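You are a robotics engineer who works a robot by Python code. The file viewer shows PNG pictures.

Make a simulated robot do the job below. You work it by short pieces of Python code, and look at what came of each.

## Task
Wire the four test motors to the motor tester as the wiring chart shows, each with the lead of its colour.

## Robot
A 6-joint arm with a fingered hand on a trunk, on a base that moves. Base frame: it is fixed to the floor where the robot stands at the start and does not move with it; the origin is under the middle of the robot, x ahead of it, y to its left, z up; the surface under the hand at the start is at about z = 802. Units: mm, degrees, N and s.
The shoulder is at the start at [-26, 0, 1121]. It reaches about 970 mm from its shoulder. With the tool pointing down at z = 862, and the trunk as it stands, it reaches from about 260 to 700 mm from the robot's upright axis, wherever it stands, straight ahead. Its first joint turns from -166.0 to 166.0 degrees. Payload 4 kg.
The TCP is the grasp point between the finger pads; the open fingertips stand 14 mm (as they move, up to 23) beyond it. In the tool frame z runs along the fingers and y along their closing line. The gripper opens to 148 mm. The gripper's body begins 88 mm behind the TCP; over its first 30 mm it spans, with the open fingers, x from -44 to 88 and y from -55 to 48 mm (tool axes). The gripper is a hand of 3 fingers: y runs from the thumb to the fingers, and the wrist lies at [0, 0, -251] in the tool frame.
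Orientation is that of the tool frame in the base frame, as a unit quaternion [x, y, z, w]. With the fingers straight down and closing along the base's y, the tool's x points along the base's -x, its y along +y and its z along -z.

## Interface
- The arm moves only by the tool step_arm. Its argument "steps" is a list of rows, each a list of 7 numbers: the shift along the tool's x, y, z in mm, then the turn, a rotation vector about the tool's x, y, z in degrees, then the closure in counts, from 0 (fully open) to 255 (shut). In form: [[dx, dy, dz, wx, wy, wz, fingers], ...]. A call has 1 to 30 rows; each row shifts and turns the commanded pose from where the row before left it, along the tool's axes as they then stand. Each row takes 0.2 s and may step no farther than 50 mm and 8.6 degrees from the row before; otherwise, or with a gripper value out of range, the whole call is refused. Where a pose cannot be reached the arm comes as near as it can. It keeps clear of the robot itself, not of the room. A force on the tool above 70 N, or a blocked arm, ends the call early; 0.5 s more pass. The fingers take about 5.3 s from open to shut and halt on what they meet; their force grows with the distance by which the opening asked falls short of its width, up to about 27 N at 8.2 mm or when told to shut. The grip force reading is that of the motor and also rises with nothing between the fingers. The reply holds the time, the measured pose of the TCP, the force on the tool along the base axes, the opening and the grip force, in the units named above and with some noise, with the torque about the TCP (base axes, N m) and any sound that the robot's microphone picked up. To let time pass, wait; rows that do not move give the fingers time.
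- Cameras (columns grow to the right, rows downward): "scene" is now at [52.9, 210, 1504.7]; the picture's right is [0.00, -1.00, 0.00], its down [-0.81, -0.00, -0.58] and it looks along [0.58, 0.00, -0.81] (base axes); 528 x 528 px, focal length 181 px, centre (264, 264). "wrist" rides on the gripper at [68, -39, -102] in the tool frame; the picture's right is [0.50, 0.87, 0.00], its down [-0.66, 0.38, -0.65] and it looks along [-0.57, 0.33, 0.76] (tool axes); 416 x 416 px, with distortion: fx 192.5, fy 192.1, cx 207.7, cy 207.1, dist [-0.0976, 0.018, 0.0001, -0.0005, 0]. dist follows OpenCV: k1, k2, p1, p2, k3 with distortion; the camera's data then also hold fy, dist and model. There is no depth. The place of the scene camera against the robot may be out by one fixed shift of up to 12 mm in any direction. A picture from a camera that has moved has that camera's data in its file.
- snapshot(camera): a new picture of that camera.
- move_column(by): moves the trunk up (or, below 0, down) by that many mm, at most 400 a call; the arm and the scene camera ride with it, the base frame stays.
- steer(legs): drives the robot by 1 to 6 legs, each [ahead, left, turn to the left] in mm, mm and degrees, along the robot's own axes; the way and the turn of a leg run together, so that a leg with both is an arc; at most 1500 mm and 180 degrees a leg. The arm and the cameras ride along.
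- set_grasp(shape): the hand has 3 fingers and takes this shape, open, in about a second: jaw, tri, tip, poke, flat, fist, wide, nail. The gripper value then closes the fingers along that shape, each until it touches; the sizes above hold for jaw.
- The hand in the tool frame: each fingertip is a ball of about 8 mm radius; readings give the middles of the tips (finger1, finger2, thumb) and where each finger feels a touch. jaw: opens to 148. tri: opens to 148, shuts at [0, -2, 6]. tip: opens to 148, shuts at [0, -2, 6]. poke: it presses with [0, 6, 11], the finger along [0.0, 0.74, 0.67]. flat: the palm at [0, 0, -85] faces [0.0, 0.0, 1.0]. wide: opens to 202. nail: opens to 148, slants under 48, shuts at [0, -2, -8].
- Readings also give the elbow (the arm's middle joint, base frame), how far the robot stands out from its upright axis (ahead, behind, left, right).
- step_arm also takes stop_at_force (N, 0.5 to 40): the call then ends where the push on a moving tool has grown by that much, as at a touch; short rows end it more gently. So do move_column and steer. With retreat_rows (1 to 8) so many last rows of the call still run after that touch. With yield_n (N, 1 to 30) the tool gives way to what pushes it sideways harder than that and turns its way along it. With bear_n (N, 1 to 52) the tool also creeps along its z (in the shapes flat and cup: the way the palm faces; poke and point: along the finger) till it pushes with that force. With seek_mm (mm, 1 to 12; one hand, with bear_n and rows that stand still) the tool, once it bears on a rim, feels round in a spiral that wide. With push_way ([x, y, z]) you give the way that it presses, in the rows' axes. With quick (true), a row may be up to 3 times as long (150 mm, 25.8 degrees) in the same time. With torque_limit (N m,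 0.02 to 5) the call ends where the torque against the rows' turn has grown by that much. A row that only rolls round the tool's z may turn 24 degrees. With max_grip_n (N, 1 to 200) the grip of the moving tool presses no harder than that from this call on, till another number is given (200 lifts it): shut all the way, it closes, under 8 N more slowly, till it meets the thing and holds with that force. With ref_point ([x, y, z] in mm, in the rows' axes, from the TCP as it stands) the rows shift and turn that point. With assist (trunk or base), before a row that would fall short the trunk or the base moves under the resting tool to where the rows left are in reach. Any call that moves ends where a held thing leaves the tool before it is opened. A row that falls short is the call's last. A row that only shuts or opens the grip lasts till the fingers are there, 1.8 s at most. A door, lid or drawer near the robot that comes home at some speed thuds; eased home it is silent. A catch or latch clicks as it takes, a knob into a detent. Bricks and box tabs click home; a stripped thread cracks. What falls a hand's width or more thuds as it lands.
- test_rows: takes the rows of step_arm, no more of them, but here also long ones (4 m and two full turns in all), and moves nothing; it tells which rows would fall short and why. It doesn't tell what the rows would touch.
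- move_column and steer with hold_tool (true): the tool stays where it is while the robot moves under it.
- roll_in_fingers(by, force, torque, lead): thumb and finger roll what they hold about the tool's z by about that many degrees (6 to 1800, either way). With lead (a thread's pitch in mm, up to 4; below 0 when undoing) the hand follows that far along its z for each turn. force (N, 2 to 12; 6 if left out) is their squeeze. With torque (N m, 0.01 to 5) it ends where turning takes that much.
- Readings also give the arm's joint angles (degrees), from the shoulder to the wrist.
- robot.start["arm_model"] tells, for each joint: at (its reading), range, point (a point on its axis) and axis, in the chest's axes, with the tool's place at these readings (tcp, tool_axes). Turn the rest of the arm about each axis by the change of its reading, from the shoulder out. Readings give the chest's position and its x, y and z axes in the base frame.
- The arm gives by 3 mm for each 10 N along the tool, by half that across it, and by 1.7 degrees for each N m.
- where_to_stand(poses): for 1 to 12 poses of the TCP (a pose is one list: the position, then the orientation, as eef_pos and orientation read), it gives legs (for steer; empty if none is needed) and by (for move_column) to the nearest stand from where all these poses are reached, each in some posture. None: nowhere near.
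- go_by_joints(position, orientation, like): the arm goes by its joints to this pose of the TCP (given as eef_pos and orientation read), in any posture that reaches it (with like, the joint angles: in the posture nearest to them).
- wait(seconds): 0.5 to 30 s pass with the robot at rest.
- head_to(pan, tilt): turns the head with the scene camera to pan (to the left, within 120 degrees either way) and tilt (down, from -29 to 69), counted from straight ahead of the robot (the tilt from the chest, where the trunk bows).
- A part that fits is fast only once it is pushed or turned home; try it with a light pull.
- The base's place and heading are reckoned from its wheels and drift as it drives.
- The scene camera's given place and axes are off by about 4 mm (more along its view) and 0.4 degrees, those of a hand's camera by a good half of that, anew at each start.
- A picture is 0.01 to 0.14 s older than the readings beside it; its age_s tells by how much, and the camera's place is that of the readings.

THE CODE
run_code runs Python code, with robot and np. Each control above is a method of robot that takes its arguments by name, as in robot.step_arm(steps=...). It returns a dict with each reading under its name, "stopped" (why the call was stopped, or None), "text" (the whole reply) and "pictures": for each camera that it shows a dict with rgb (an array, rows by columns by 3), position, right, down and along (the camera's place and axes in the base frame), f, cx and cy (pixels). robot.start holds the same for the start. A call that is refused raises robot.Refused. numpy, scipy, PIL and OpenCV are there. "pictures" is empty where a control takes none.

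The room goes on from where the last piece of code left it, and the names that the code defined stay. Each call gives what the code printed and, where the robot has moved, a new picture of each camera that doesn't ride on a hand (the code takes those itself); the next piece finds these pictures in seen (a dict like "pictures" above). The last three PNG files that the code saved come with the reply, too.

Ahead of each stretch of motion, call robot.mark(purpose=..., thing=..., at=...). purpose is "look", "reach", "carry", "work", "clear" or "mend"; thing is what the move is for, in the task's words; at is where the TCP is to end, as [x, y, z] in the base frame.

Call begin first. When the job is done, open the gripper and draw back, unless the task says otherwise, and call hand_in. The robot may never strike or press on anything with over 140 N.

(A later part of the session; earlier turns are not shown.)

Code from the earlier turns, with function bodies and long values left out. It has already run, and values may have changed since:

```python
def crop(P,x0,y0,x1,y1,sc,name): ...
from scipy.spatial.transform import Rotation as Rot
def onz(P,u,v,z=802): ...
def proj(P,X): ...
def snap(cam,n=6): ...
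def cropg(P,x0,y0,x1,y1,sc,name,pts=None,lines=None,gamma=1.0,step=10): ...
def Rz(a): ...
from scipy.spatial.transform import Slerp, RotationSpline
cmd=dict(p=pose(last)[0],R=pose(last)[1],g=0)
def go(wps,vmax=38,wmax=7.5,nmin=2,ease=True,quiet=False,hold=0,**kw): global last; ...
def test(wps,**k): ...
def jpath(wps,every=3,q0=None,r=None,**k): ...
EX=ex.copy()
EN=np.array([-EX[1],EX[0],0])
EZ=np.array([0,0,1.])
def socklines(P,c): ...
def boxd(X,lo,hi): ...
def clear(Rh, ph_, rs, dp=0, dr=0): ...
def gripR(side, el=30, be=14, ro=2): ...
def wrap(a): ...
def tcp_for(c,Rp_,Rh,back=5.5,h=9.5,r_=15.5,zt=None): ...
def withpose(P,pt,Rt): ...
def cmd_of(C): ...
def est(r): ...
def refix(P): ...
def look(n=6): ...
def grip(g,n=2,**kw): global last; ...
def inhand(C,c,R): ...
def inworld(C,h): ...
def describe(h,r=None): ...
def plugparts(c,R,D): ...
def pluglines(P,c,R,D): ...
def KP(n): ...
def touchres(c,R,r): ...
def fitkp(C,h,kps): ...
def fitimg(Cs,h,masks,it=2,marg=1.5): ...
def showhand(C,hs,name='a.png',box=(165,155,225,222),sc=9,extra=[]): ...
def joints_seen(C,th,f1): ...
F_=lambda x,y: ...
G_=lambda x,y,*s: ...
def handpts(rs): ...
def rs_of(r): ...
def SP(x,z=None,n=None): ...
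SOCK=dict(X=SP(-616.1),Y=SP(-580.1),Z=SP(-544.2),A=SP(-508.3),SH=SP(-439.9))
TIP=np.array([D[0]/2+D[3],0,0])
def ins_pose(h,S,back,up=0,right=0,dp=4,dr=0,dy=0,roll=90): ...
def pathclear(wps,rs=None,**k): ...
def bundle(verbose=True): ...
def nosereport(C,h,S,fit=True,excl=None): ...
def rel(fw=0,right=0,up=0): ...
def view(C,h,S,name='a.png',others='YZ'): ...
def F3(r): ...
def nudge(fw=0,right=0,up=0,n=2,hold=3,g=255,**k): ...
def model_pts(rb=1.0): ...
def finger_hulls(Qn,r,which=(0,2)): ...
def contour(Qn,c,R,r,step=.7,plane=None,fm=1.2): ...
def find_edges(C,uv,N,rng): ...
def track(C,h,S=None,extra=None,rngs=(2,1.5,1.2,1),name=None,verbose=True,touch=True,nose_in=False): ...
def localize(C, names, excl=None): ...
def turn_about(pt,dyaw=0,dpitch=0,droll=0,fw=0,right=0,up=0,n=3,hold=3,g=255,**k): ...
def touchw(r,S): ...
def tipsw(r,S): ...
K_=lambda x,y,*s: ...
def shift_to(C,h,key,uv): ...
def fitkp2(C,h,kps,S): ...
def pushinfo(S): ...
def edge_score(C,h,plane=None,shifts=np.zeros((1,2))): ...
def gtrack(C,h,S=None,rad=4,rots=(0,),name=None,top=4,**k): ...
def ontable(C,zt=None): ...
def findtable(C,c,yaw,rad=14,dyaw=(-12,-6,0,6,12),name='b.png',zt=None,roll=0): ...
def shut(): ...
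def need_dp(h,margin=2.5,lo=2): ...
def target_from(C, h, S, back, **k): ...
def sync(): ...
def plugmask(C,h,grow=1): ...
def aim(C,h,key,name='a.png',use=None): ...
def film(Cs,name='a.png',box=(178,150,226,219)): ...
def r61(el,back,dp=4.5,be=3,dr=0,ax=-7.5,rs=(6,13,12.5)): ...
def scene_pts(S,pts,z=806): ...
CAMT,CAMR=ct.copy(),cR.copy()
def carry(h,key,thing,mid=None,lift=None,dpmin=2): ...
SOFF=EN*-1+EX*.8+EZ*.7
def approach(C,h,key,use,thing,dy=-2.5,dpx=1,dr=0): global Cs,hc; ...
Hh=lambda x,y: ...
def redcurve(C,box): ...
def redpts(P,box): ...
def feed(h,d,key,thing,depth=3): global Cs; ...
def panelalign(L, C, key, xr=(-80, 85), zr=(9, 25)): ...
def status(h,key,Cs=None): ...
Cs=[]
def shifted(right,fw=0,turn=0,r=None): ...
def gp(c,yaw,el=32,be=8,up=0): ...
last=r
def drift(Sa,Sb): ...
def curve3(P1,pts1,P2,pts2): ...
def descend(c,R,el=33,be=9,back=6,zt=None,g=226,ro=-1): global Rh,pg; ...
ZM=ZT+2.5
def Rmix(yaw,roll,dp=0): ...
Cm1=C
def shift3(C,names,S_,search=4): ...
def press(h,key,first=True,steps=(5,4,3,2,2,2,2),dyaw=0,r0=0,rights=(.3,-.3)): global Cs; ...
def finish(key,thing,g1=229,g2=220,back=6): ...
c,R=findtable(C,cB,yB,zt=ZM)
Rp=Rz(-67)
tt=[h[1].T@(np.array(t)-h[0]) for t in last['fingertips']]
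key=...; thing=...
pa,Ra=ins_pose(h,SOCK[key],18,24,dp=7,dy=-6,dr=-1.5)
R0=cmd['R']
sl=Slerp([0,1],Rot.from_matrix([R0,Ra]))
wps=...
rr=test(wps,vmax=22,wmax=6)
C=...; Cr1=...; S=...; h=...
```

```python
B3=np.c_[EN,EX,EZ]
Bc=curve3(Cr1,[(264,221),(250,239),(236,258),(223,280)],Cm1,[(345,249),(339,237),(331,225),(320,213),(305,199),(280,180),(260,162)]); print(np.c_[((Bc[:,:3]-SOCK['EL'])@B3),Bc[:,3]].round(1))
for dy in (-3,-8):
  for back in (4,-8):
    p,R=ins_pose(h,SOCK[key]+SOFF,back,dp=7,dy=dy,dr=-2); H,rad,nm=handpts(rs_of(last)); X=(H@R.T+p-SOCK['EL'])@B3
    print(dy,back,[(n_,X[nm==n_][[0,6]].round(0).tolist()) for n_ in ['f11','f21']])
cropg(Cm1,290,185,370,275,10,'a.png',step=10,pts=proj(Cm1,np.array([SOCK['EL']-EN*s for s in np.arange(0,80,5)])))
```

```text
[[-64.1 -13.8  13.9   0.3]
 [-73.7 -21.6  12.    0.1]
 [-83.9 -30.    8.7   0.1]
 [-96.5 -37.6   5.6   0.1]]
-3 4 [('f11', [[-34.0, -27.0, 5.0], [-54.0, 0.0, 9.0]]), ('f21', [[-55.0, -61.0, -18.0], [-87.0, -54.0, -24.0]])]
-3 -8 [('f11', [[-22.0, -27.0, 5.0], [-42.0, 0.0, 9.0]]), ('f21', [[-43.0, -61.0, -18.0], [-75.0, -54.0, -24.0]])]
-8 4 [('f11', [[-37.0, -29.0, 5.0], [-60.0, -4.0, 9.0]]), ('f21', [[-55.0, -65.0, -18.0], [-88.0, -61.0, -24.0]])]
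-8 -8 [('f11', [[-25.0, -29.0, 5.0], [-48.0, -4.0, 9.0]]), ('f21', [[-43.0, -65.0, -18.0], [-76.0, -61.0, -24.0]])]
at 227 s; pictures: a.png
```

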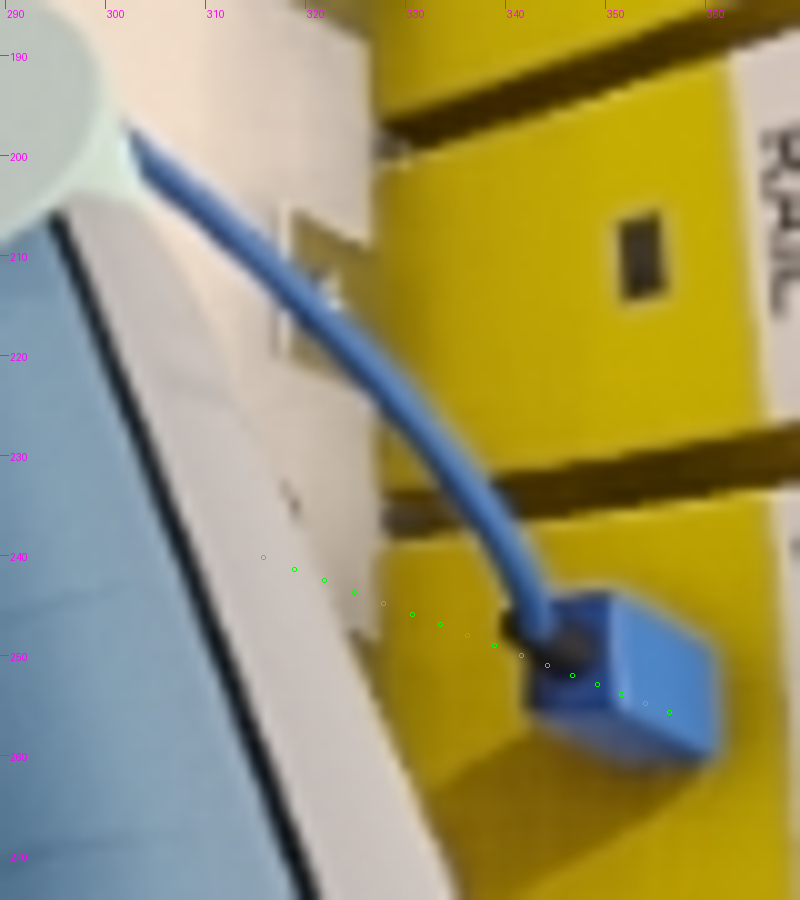

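```python
L=localize(C,[key],excl=plugmask(C,h)); nosereport(L,h,SOCK[key]+SOFF)
p2,R2=target_from(L,h,SOCK[key],4.5,dp=7,dy=-3,dr=-2,up=0)
go([(p2-EN*1.5+EZ*21,R2,255),(p2+EZ*12,R2,255),(p2+EZ*4,R2,255)],vmax=5,quiet=True); print(F3(last),last['moment'])
r=go([(p2,R2,255)],vmax=2,ease=False,stop_at_force=4,hold=3,quiet=True); print(r['stopped'],F3(r),r['moment'],r.get('touch'))
if r['stopped']: sync()
C=look(); h=gtrack(C,h,rad=1.5); L,d=aim(C,h,key,use=[key]); describe(h); cropg(L,0,0,416,416,2.5,'b.png',step=20)
```

```text
nose: back 17.44 right 0.22 up 23.10 yaw,pitch,roll [-3.75  5.5  91.75]
[-0.06 -0.31  0.5 ] [-0.03, 0.05, -0.04]
None [-0.36  0.36  1.09] [-0.05, 0.01, -0.03] [[0.6, 2.9, 7.7], [-7.2, 2.7, 5.4], [-2.1, -8.0, 6.5]]
scores [0.57] edges 126 med 0.21 sd [0.34 0.2  0.61 1.36 0.62 0.36]
raw nose: back 3.86 right 0.18 up 0.18 yaw,pitch,roll [-2.06  6.02 82.58]
nose: back 4.07 right 0.35 up -0.24 yaw,pitch,roll [-2.06  6.02 82.58]
tips in plug frame [array([-4.35, -1.64, 13.07]), array([ -7.82, -12.4 ,   0.75]), array([-6.28, 11.53,  1.32])]
touch in plug frame [array([-2.61, -3.62,  6.57]), array([-8.1 , -6.26,  1.18]), array([-6.5 ,  5.54,  1.22])]
el 27.6 beta 1.6 pinch line [0.09 0.99 0.12]
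at 230 s; pictures: scene, a.png, b.png
```

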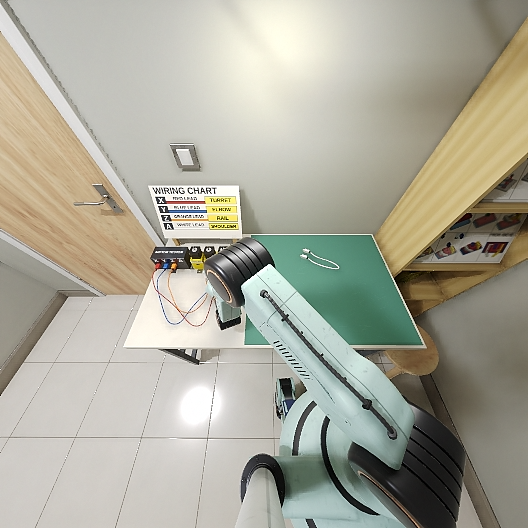

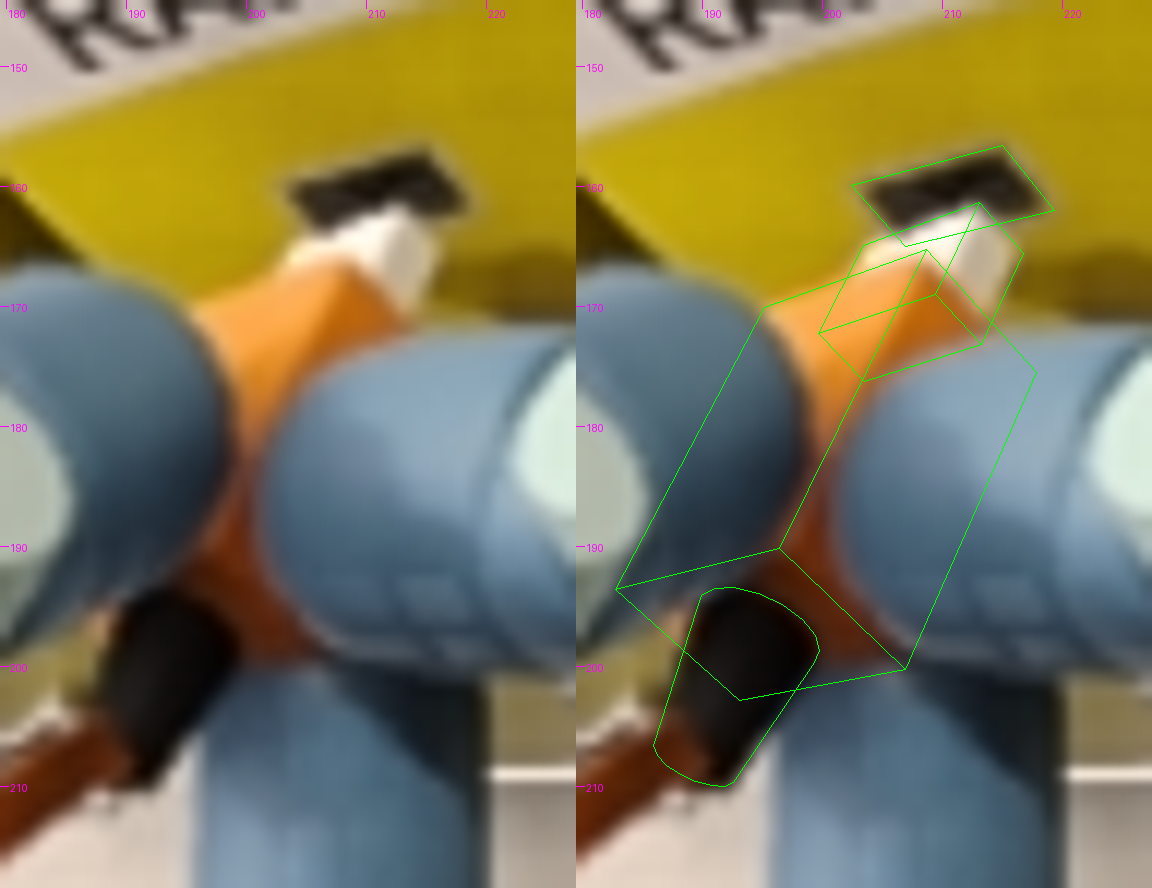

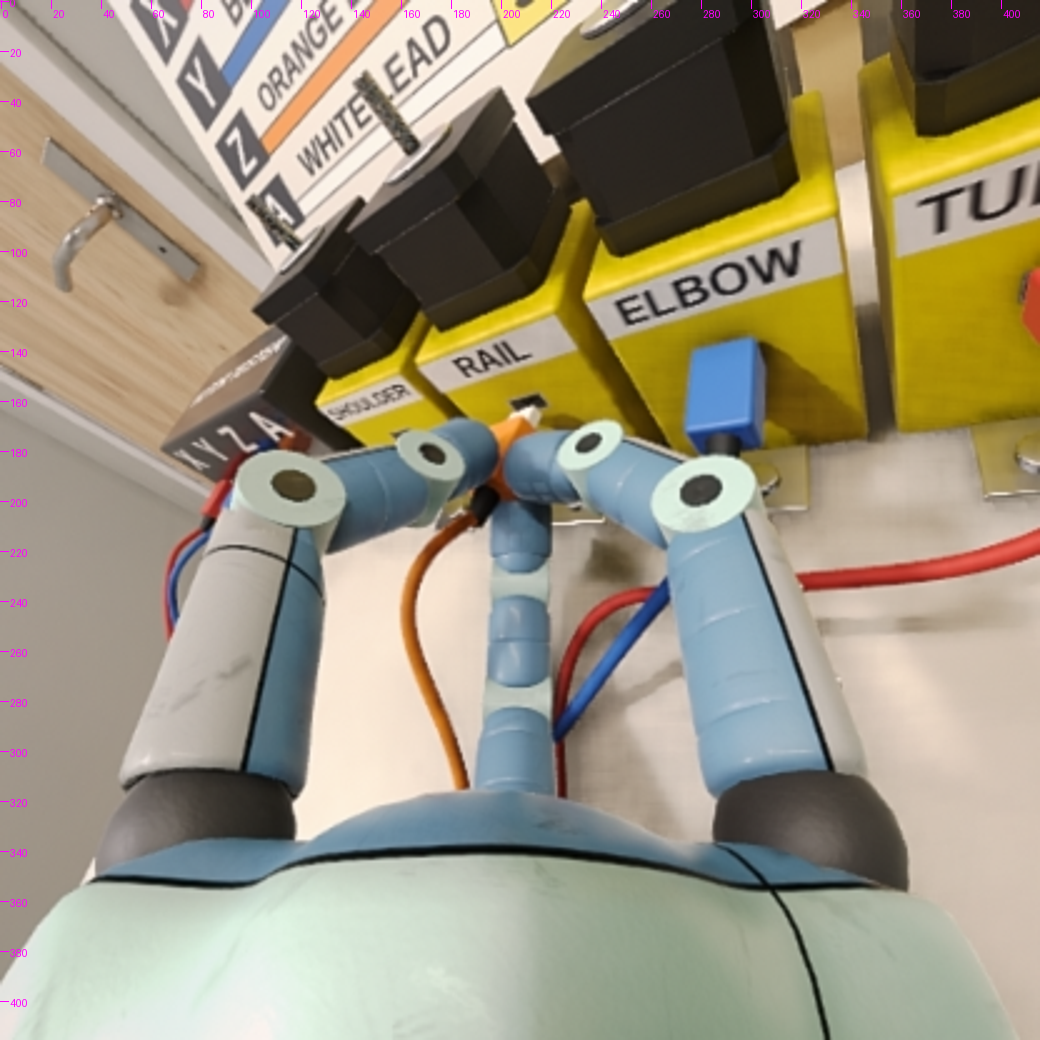

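```python
c_,R_=inworld(L,h); tip=c_+R_@TIP
r=turn_about(tip,dyaw=-4,droll=5.5,dpitch=.5,fw=1,right=-d@EX,up=-d[2],n=4,hold=3)
C=look(); h=gtrack(C,h,rad=1.5); L,d=aim(C,h,key,use=[key]); describe(h); cropg(L,0,0,416,416,2.5,'b.png',step=20)
```

```text
F(fw,right,up) [0.65 0.36 0.88] M [-0.07, 0.05, 0.01] grip 9.8 None [[1.0, 4.1, 8.2], [-6.6, 3.9, 4.7], [-2.5, -6.9, 5.7]] {}
scores [0.66] edges 116 med 0.29 sd [0.36 0.21 0.65 1.42 0.6  0.37]
raw nose: back 1.94 right -2.41 up -1.29 yaw,pitch,roll [-3.92  6.08 87.79]
nose: back 1.52 right -2.40 up -0.75 yaw,pitch,roll [-3.92  6.08 87.79]
tips in plug frame [array([-5.94, -0.82, 15.04]), array([ -9.24, -11.61,   2.98]), array([-7.53, 10.63,  2.74])]
touch in plug frame [array([-2.95, -3.8 ,  8.19]), array([-9.33, -6.24,  3.35]), array([-8.16,  5.28,  2.72])]
el 26.3 beta 1.8 pinch line [0.09 0.99 0.13]
at 231 s; pictures: scene, a.png, b.png
```

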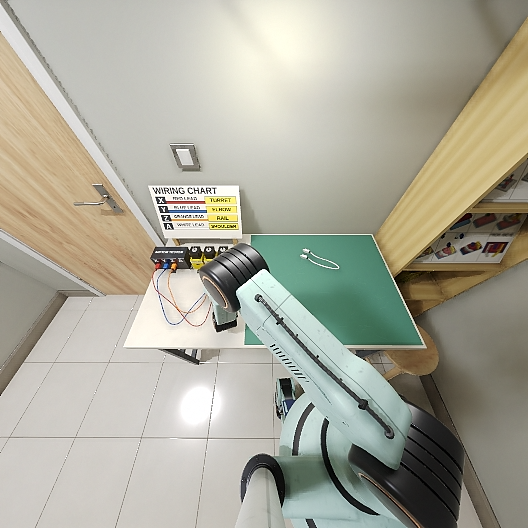

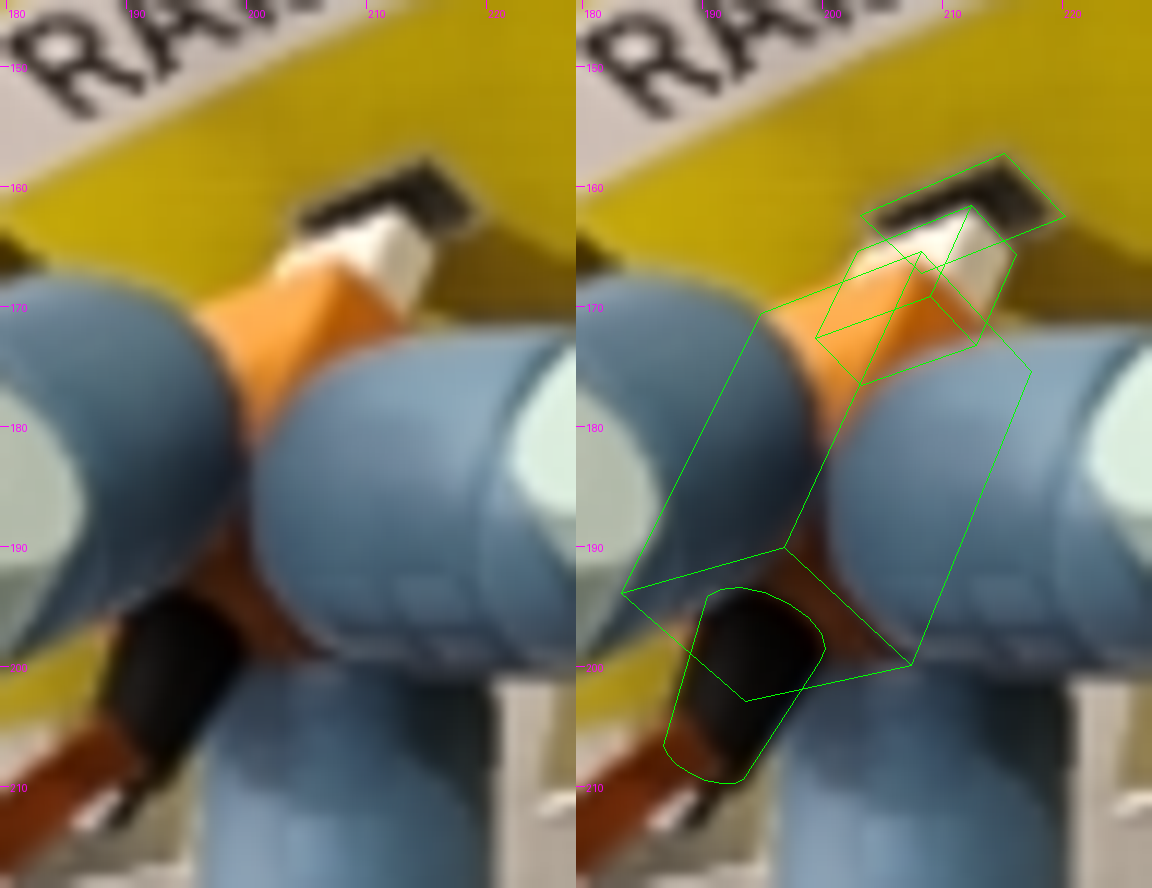

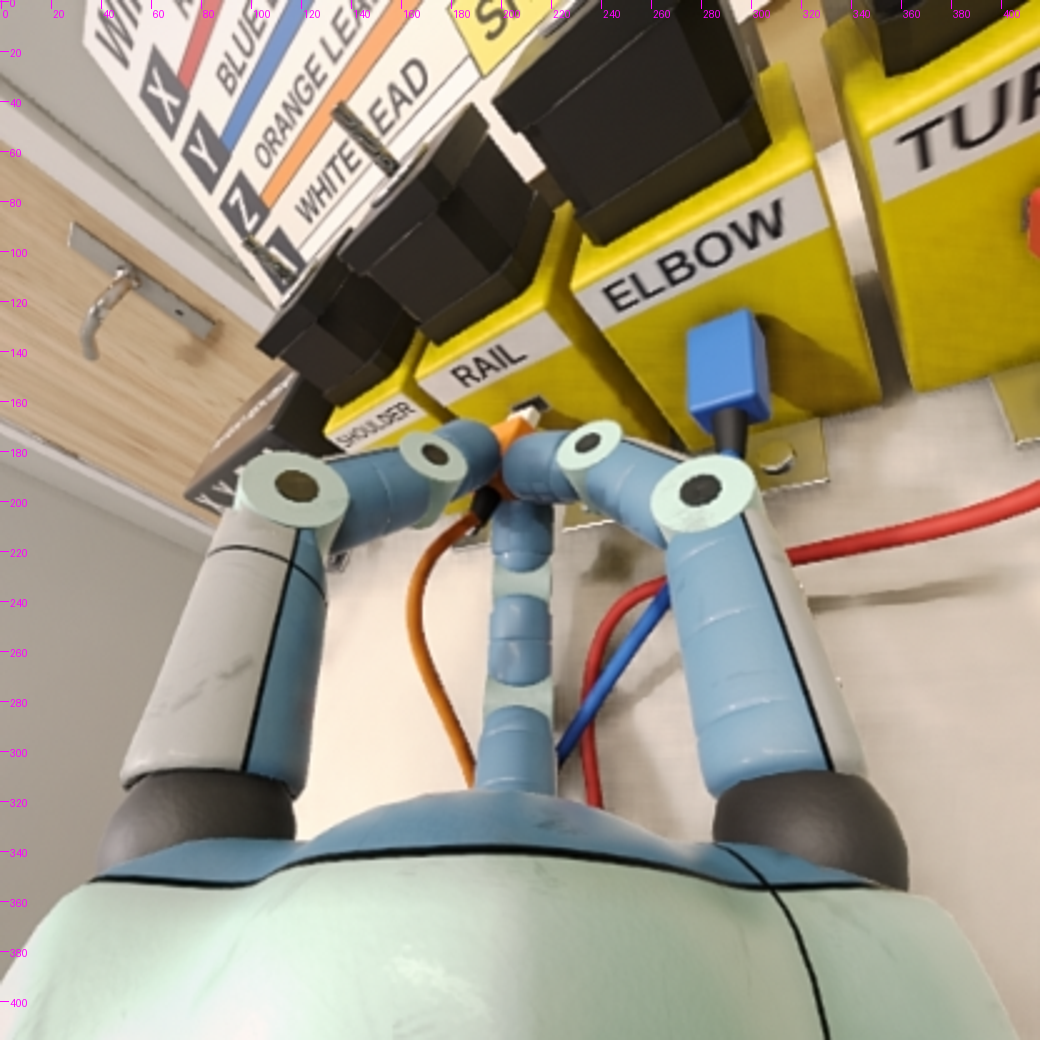

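```python
rs=[robot.snapshot(camera='wrist') for i in range(12)]
print([k for k in rs[0] if k!='pictures'])
if rs[0].get('touch'):
    Tm=np.mean([r_['touch'] for r_ in rs if all(t is not None for t in r_['touch'])],0); Fm=np.mean([r_['fingertips'] for r_ in rs],0); print(Tm,Fm,last['fingertips'])
for i in range(3):
    C=look(8); h_=gtrack(C,h,rad=1.5,rots=(-3,0,3)); L=localize(C,[key],excl=plugmask(C,h_)); nosereport(L,h_,SOCK[key]+SOFF); print(np.linalg.norm(h_[0]-CAMT))
    h_=track(C,h_,touch=False,verbose=False); print('no touch',np.linalg.norm(h_[0]-CAMT))
print('before',np.linalg.norm(gtrack(Cr1,h,rad=3,rots=(-4,0,4))[0]-CAMT))
```

```text
['stopped', 'text', 'taken']
scores [0.65 0.65 0.65 0.65] edges 116 med 0.29 sd [0.36 0.21 0.65 1.43 0.6  0.37]
nose: back 1.52 right -2.40 up -0.75 yaw,pitch,roll [-3.92  6.07 87.78]
140.69055394577612
no touch 135.92248784220592
scores [0.66 0.65 0.65 0.64] edges 117 med 0.27 sd [0.36 0.21 0.64 1.45 0.6  0.37]
nose: back 1.58 right -2.33 up -0.70 yaw,pitch,roll [-3.93  6.01 87.74]
140.60341144547226
no touch 136.00242998599376
scores [0.66 0.66 0.65 0.65] edges 116 med 0.25 sd [0.36 0.21 0.64 1.44 0.6  0.37]
nose: back 1.56 right -2.35 up -0.70 yaw,pitch,roll [-3.94  6.01 87.94]
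140.63155112392232
no touch 135.9756443534115
scores [0.61 0.61 0.61 0.6 ] edges 124 med 0.22 sd [0.33 0.19 0.59 1.35 0.59 0.38]
before 139.0274938062484
at 231 s; pictures: none, as the robot has not moved
```

```python
v=h_[0]-CAMT; h=(CAMT+(h[0]-CAMT)*139.0/np.linalg.norm(h[0]-CAMT),h[1]); describe(h)
d=nosereport(L,h,SOCK[key]+SOFF); Lr=L
hc=feed(h,d,key,thing); pushinfo(SOCK[key]); film(Cs); cropg(Cs[-1][0],0,0,416,416,2.5,'b.png',step=20)
```

```text
tips in plug frame [array([-4.99, -1.57, 13.86]), array([ -8.29, -12.35,   1.79]), array([-6.58,  9.89,  1.56])]
touch in plug frame [array([-2.  , -4.54,  7.01]), array([-8.38, -6.98,  2.17]), array([-7.21,  4.54,  1.54])]
el 26.3 beta 1.8 pinch line [0.09 0.99 0.13]
nose: back 2.46 right -1.31 up 0.14 yaw,pitch,roll [-3.92  6.08 87.79]
F(fw,right,up) [-4.98 -0.22  0.43] M [-0.01, 0.03, -0.07] grip 10.3 None None
nose: back -2.17 right 0.12 up 0.35 yaw,pitch,roll [-8.01  2.7  79.06]
   touch [array([-3.6, -5.1,  8.2]), array([-10.5,  -6.1,   3.5]), array([-8.1,  5.8,  5. ])]
   tcp [-30.8   7.8   4.1] [array([-23.1,   6.6,  -1.3]), array([-29.4,   1.3,  -2.8]), array([-26.3,   0.9,   9. ])]
at 233 s; pictures: scene, a.png, b.png
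```

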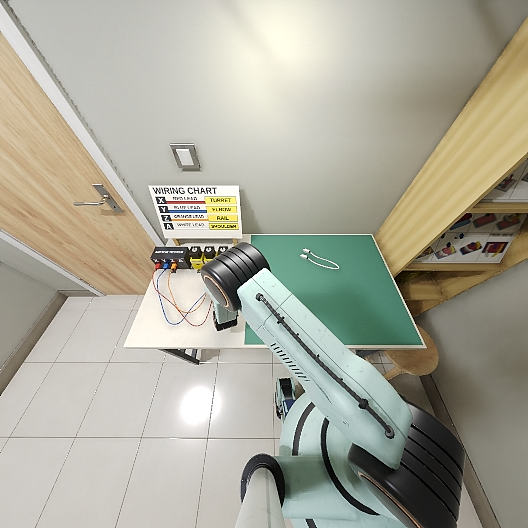

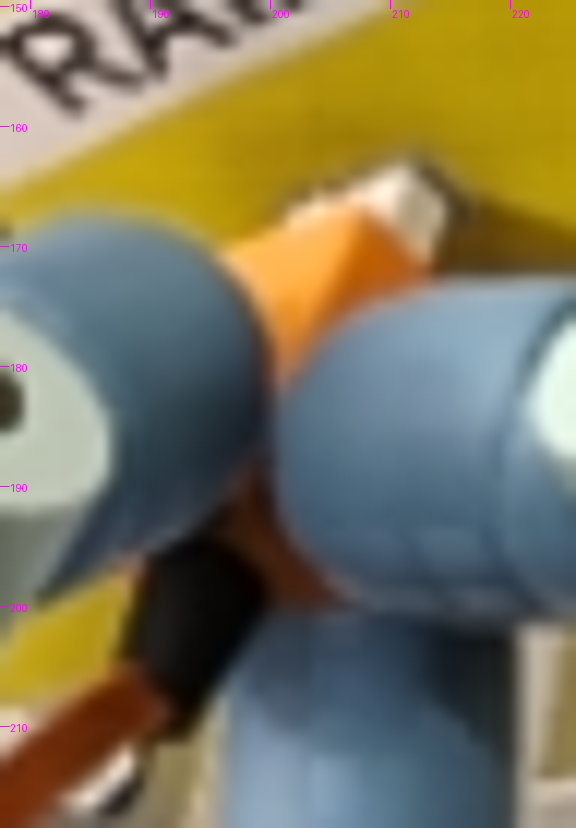

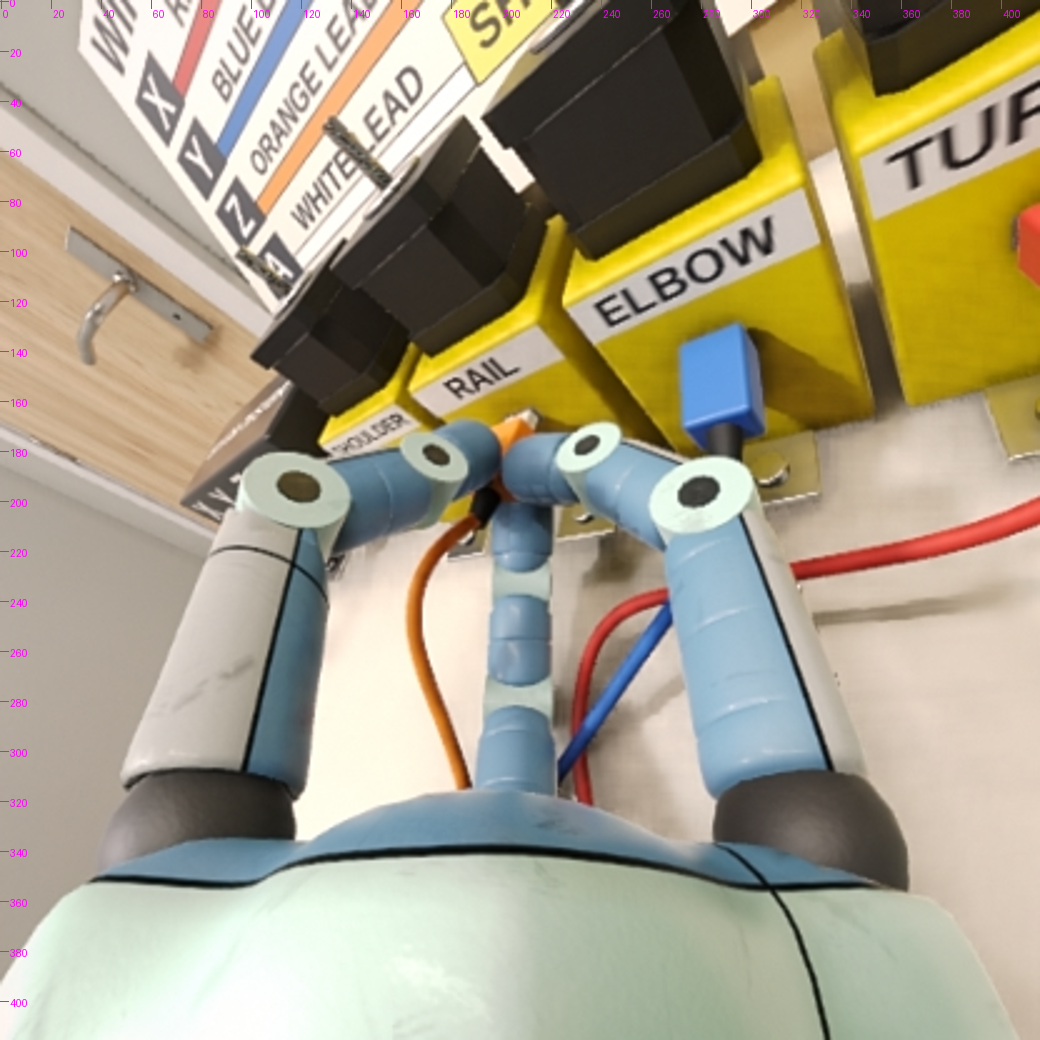

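```python
hc,ok=press(hc,key,dyaw=-5,r0=1.0,rights=(.6,-.3)); cropg(Cs[-1][0],0,0,416,416,2.5,'b.png',step=20)
```

```text
F(fw,right,up) [-9.25  2.84  1.09] M [-0.04, 0.08, -0.16] grip 27.4 None {}
nose: back -3.15 right 0.26 up 0.15 yaw,pitch,roll [-6.94  2.8  78.19]
   touch [array([-3.9, -5.4,  9.4]), array([-9.7, -6.5,  5.1]), array([-8.3,  6.5,  8.3])]
   tcp [-30.   10.2   5.1] [array([-22.5,   8.4,  -1.4]), array([-27.8,   3.7,  -3.1]), array([-25.8,   4.5,  10.3])]
F(fw,right,up) [-14.76   5.38   1.66] M [-0.05, 0.06, 0.01] grip 26.7 None [[-1.1, 3.6, 7.1], [-6.4, 4.5, 4.4], [-2.1, -5.1, 5.6]] {}
nose: back -3.69 right 0.13 up -0.05 yaw,pitch,roll [-2.34  3.94 80.05]
   touch [array([-5. , -3.3,  8.7]), array([-9.5, -5.3,  5.2]), array([-7.4,  5. ,  6.6])]
   tcp [-28.4  11.1   5.3] [array([-22.2,   9.1,   0.6]), array([-26.7,   5.8,  -1.7]), array([-24. ,   5.5,   8.5])]
F(fw,right,up) [-17.57   4.38   3.51] M [-0.05, 0.01, 0.04] grip 27.4 None [[-2.3, 3.2, 7.2], [-6.2, 6.7, 3.6], [-2.4, -5.1, 5.6]] {}
nose: back -5.28 right 0.25 up -0.16 yaw,pitch,roll [-0.52  1.41 88.8 ]
   touch [array([-3.9, -2.5,  7.5]), array([-8.5, -6.7,  6.4]), array([-5.4,  5.4,  5. ])]
   tcp [-25.1  11.4   3.6] [array([-19.2,   8.4,  -1.2]), array([-24. ,   7.3,  -5.3]), array([-20.6,   5.7,   6.7])]
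F(fw,right,up) [-17.97   3.03   2.53] M [-0.01, 0.02, -0.22] grip 27.3 None [[-2.1, 4.7, 6.8], [-6.1, 5.9, 3.6], [-1.5, -6.0, 4.3]] {'heard': 'snap'}
nose: back -8.24 right 0.29 up -0.22 yaw,pitch,roll [-1.17  1.98 85.85]
   touch [array([-3.6, -4.4,  7.7]), array([-7.9, -6.4,  5.5]), array([-5.9,  6.2,  5.8])]
   tcp [-21.7  10.7   3.5] [array([-16.1,   8.6,  -2.6]), array([-20.5,   6.5,  -4.6]), array([-18. ,   5.9,   7.9])]
F(fw,right,up) [-22.01   4.07   1.63] M [-0.08, 0.03, -0.22] grip 26.9 None [[-2.4, 3.5, 6.2], [-6.0, 6.1, 3.5], [-2.2, -6.1, 4.7]] {}
nose: back -8.58 right 0.40 up -0.29 yaw,pitch,roll [-1.17  1.12 88.62]
   touch [array([-4.1, -3.2,  7.3]), array([-7.8, -6.5,  5.9]), array([-5.4,  6.1,  4.6])]
   tcp [-21.1  10.7   2.8] [array([-16.2,   8.1,  -2.1]), array([-20. ,   6.7,  -5.4]), array([-17.3,   5.1,   7.1])]
snapped True
at 238 s; pictures: scene, a.png, b.png
```

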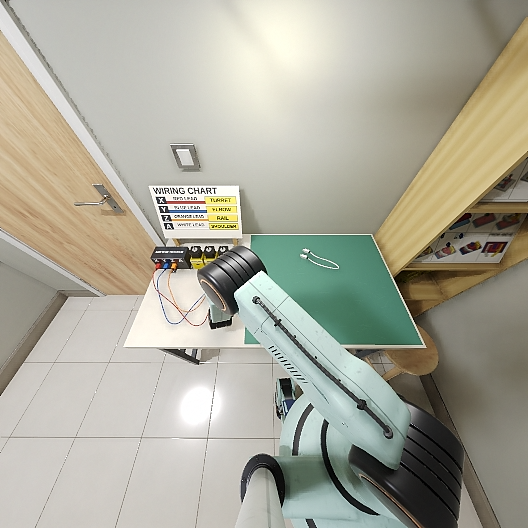

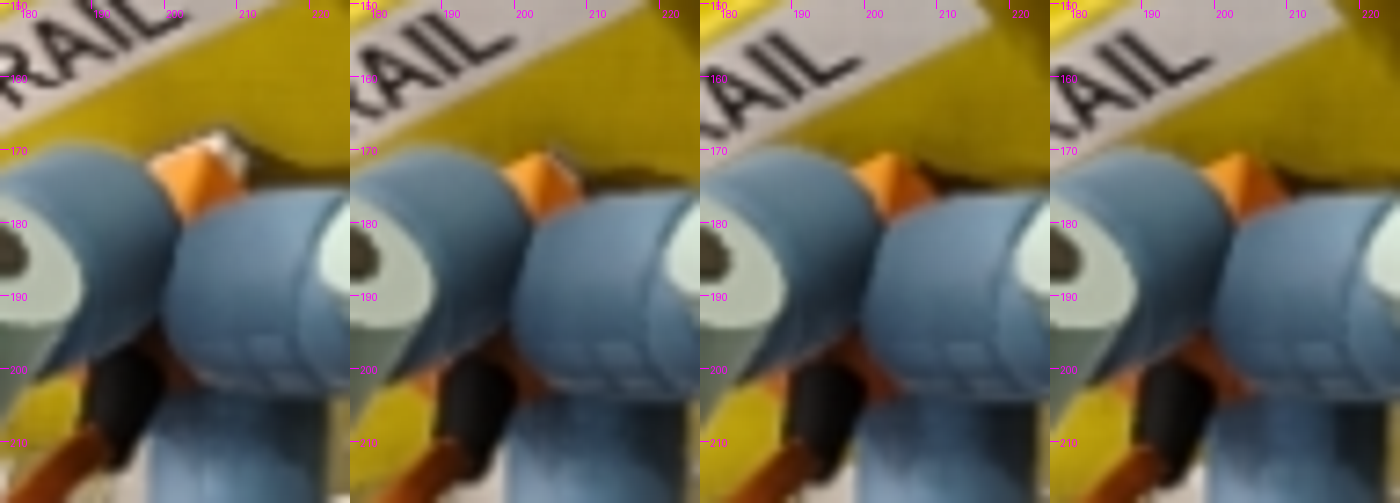

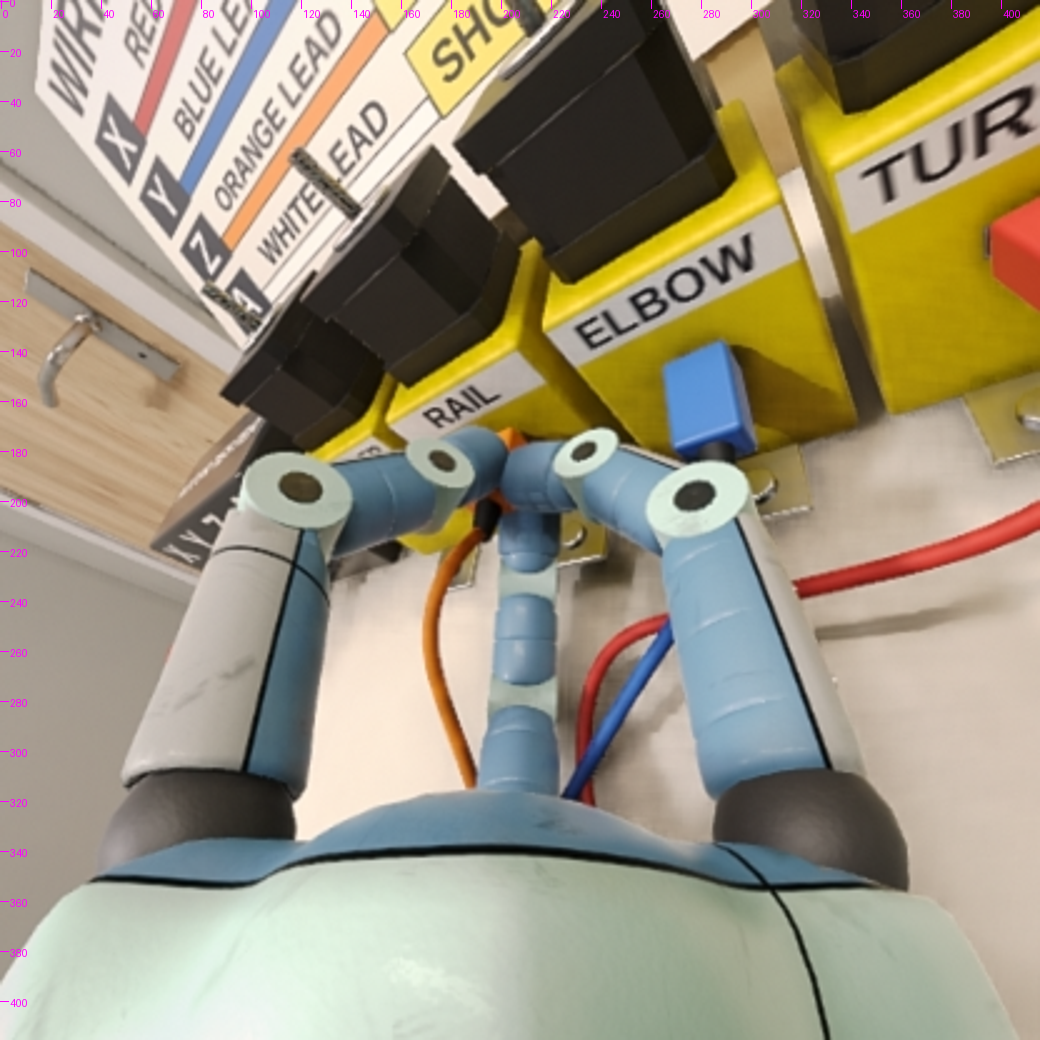

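```python
Cr3=Cs[-1][0]
Cf=finish(key,thing,g1=231,g2=224,back=10)
S=snap('scene',16); cropg(S,295,243,345,276,20,'c.png',step=5)
```

```text
F(fw,right,up) [ 5.34 -2.54  0.92] M [-0.05, -0.02, -0.03] grip 27.4 None {}
   tcp [-23.5  10.3   3.5] [array([-17.2,   8.1,  -0.5]), array([-20.6,   7.2,  -4.5]), array([-18.6,   5.1,   6.9])]
[ 0.51 -0.04  0.5 ] None [array([-25.9,  26.4,  -0. ]), array([-36.6,   0.6,  -9. ]), array([-27.3,   2.5,  17.5])]
scores [0.53 0.52 0.52 0.52] edges 121 med 0.30 sd [0.21 0.13 0.43 1.93 0.72 0.76]
nose: back -8.19 right 0.52 up 0.23 yaw,pitch,roll [-4.43  1.13 91.56]
at 243 s; pictures: scene, b.png, a.png, c.png
```

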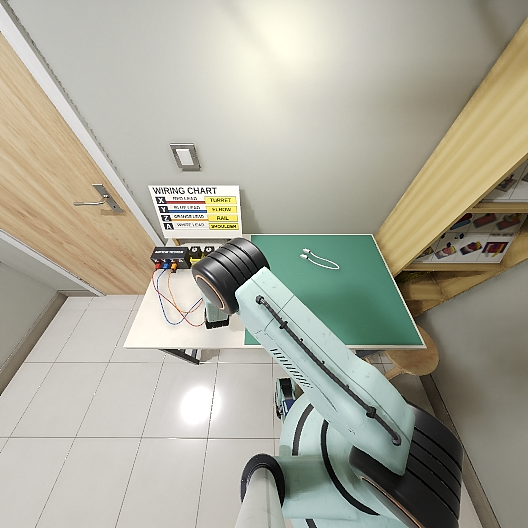

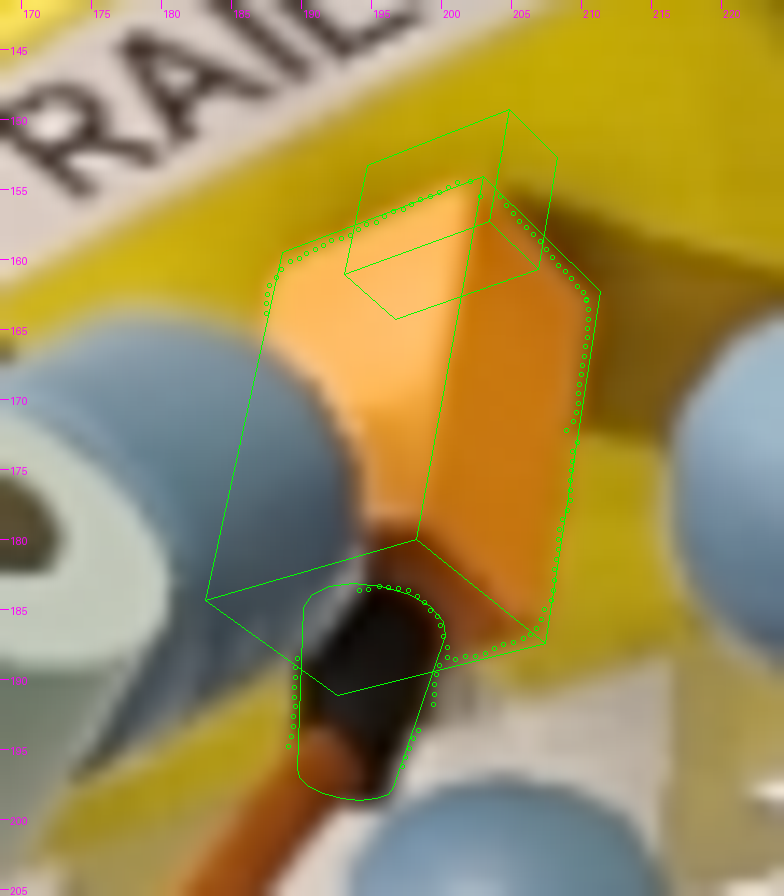

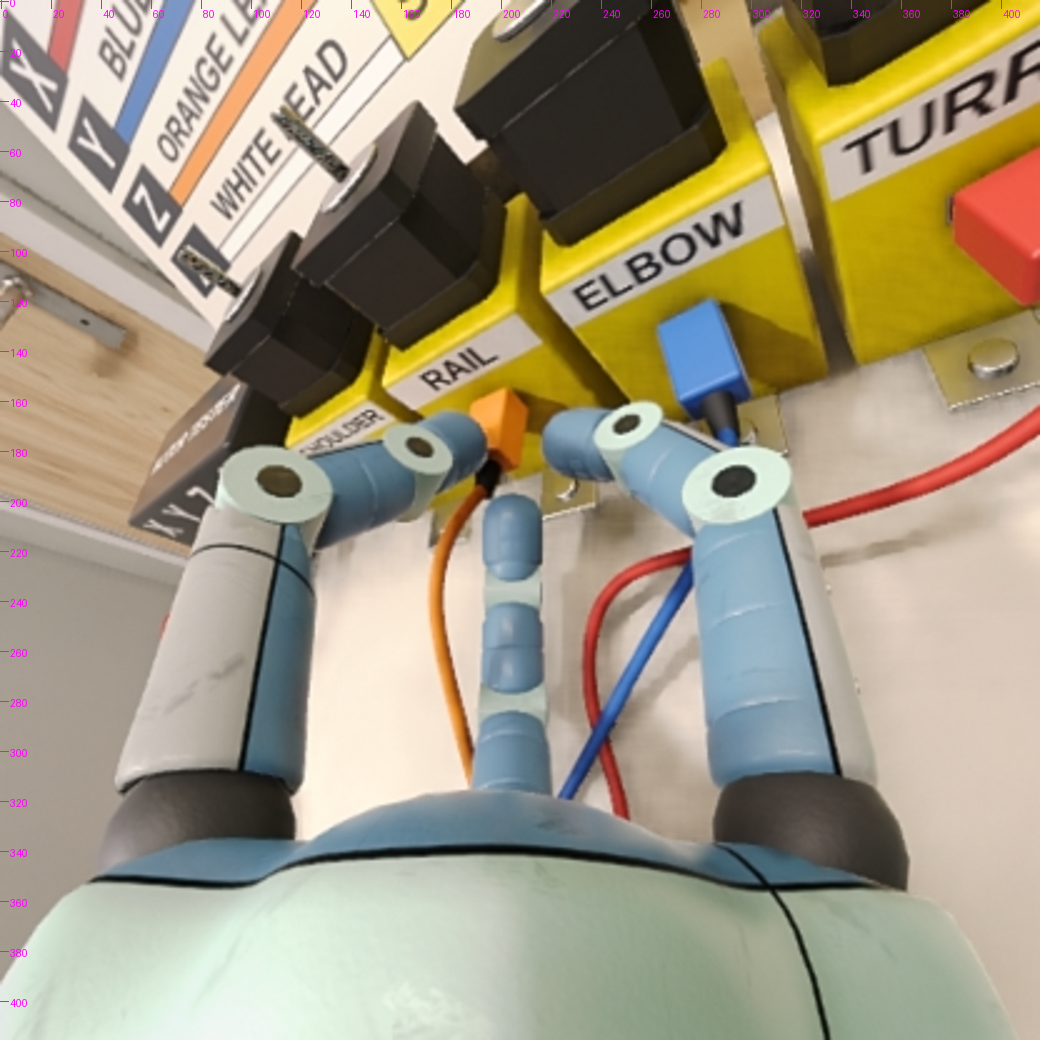

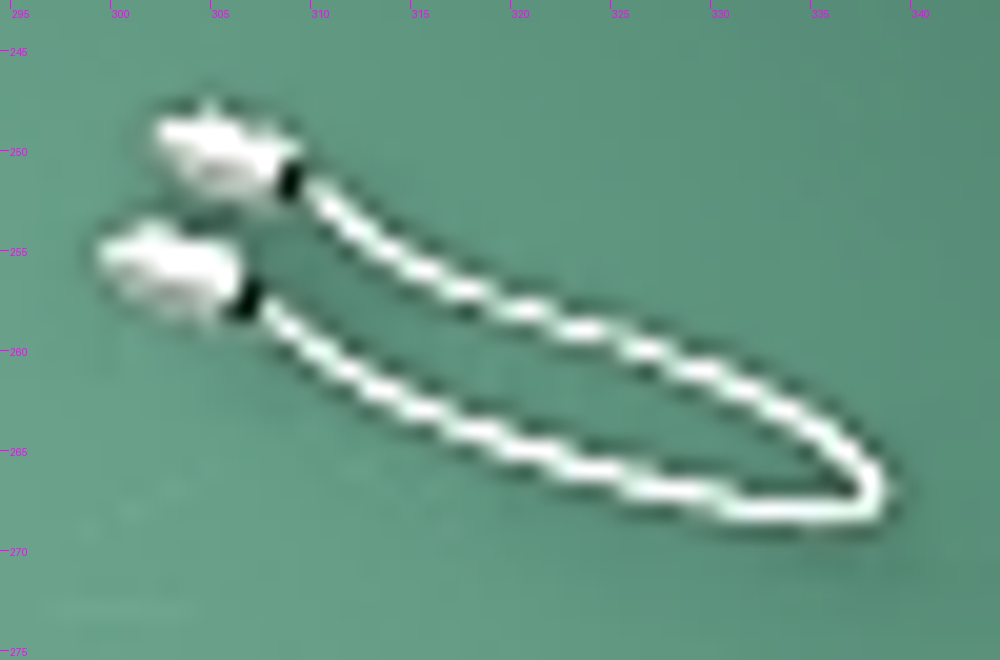

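```python
a=onz(S,306.8,257.6,811); b=onz(S,300,255.3,811); cW=onz(S,303.2+1.1,256.1+.5,811); yW=np.degrees(np.arctan2(*(b-a)[1::-1])); print(cW,yW, onz(S,305.7+1.1,250.2+.5,811))
yW=74
pg,Rg=gp(cW,yW,33,8,up=21); pg=pg+Rz(yW)[:,1]*5
R0=cmd['R']; sl=Slerp([0,1],Rot.from_matrix([R0,Rg]))
w1=[(rel(-9,12,1),R0,222),(rel(-22,32,34),sl(.03).as_matrix(),215)]
r=go(w1,vmax=12,ease=False,quiet=True); print(F3(r),r.get('touch')); Cr4=look(6)
thing='white lead'
robot.mark(purpose='reach',thing=thing,at=gp(cW,yW,33,8,up=2.5)[0].tolist())
w2=[(np.array([598,340,915.]),sl(.25).as_matrix(),215),(np.array([665,180,905.]),sl(.65).as_matrix(),215),(pg+[-8,8,20],sl(.97).as_matrix(),215),(pg,Rg,215)]
pathclear(w2,vmax=32); jpath(w2,vmax=32); rr=test(w2,vmax=32)
if 'every row' in rr['text']:
    r=go(w2,vmax=32,hold=1); print(r['joint angles'])
    C=look(6); S=snap('scene',6); cropg(C,0,0,416,416,2.5,'a.png',step=20); cropg(Cr4,0,0,416,416,2.5,'c.png',step=20)
    c,R=findtable(C,cW,yW,zt=ZM-.5); Cw1=C
```

```text
[776.07  49.67 811.  ] 72.90190188636265 [814.97  37.3  811.  ]
[-0.07 -0.21  0.3 ] None
table [44. 48. 57. 66. 69. 67. 66. 66. 66. 66. 67. 66. 62. 54. 44. 30. 17.]
boxes [ 38.  42.  50.  53.  55.  54.  56.  65.  77.  94. 115. 142. 174. 207. 235. 248. 253.]
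0 [604. 418. 880.] [-49.  53. 115.  32. -72. 147.] 0.0
3 [598. 365. 910.] [-41.  47. 127.  16. -79. 137.] 0.0
6 [609. 287. 914.] [-23.  45. 135. -13. -83. 116.] 0.0
9 [652. 203. 907.] [ -2.  43. 130. -44. -73. 100.] 0.0
12 [709. 115. 892.] [ 12.  44. 115. -73. -63.  96.] 0.0
15 [765.  49. 853.] [ 18.  52.  95. -93. -58.  94.] 0.0
16 [769.  44. 839.] [ 18.  54.  93. -94. -58.  92.] 0.0
16 every row is in reach
fingertips at the last pose, as now bent (base frame): [[778.0, 60.0, 851.0], [787.0, 38.0, 826.0], [756.0, 52.0, 827.0]]
{'stopped': None, 'time_s': 247.7, 'eef_pos': [772.9, 43.7, 836.6], 'force': [-0.5, -0.4, -0.1], 'moment': [-0.01, 0.03, 0.03], 'finger_gap': 22.9, 'finger_force': 0.1, 'fingertips': [[17.3, 9.5, 6.4], [-17.0, 10.1, 5.9], [0.1, -18.5, 6.3]]}
err [ 3.72 -0.35 -2.5 ] [ 0.   -0.02  0.35]
[18.2, 54.1, 0.0, 92.1, -94.5, -57.8, 92.7]
scores [0.57 0.57 0.56 0.56 0.38] plug [776.25  44.56 810.99] yaw 74.2
at 248 s; pictures: scene, a.png, c.png, b.png
```

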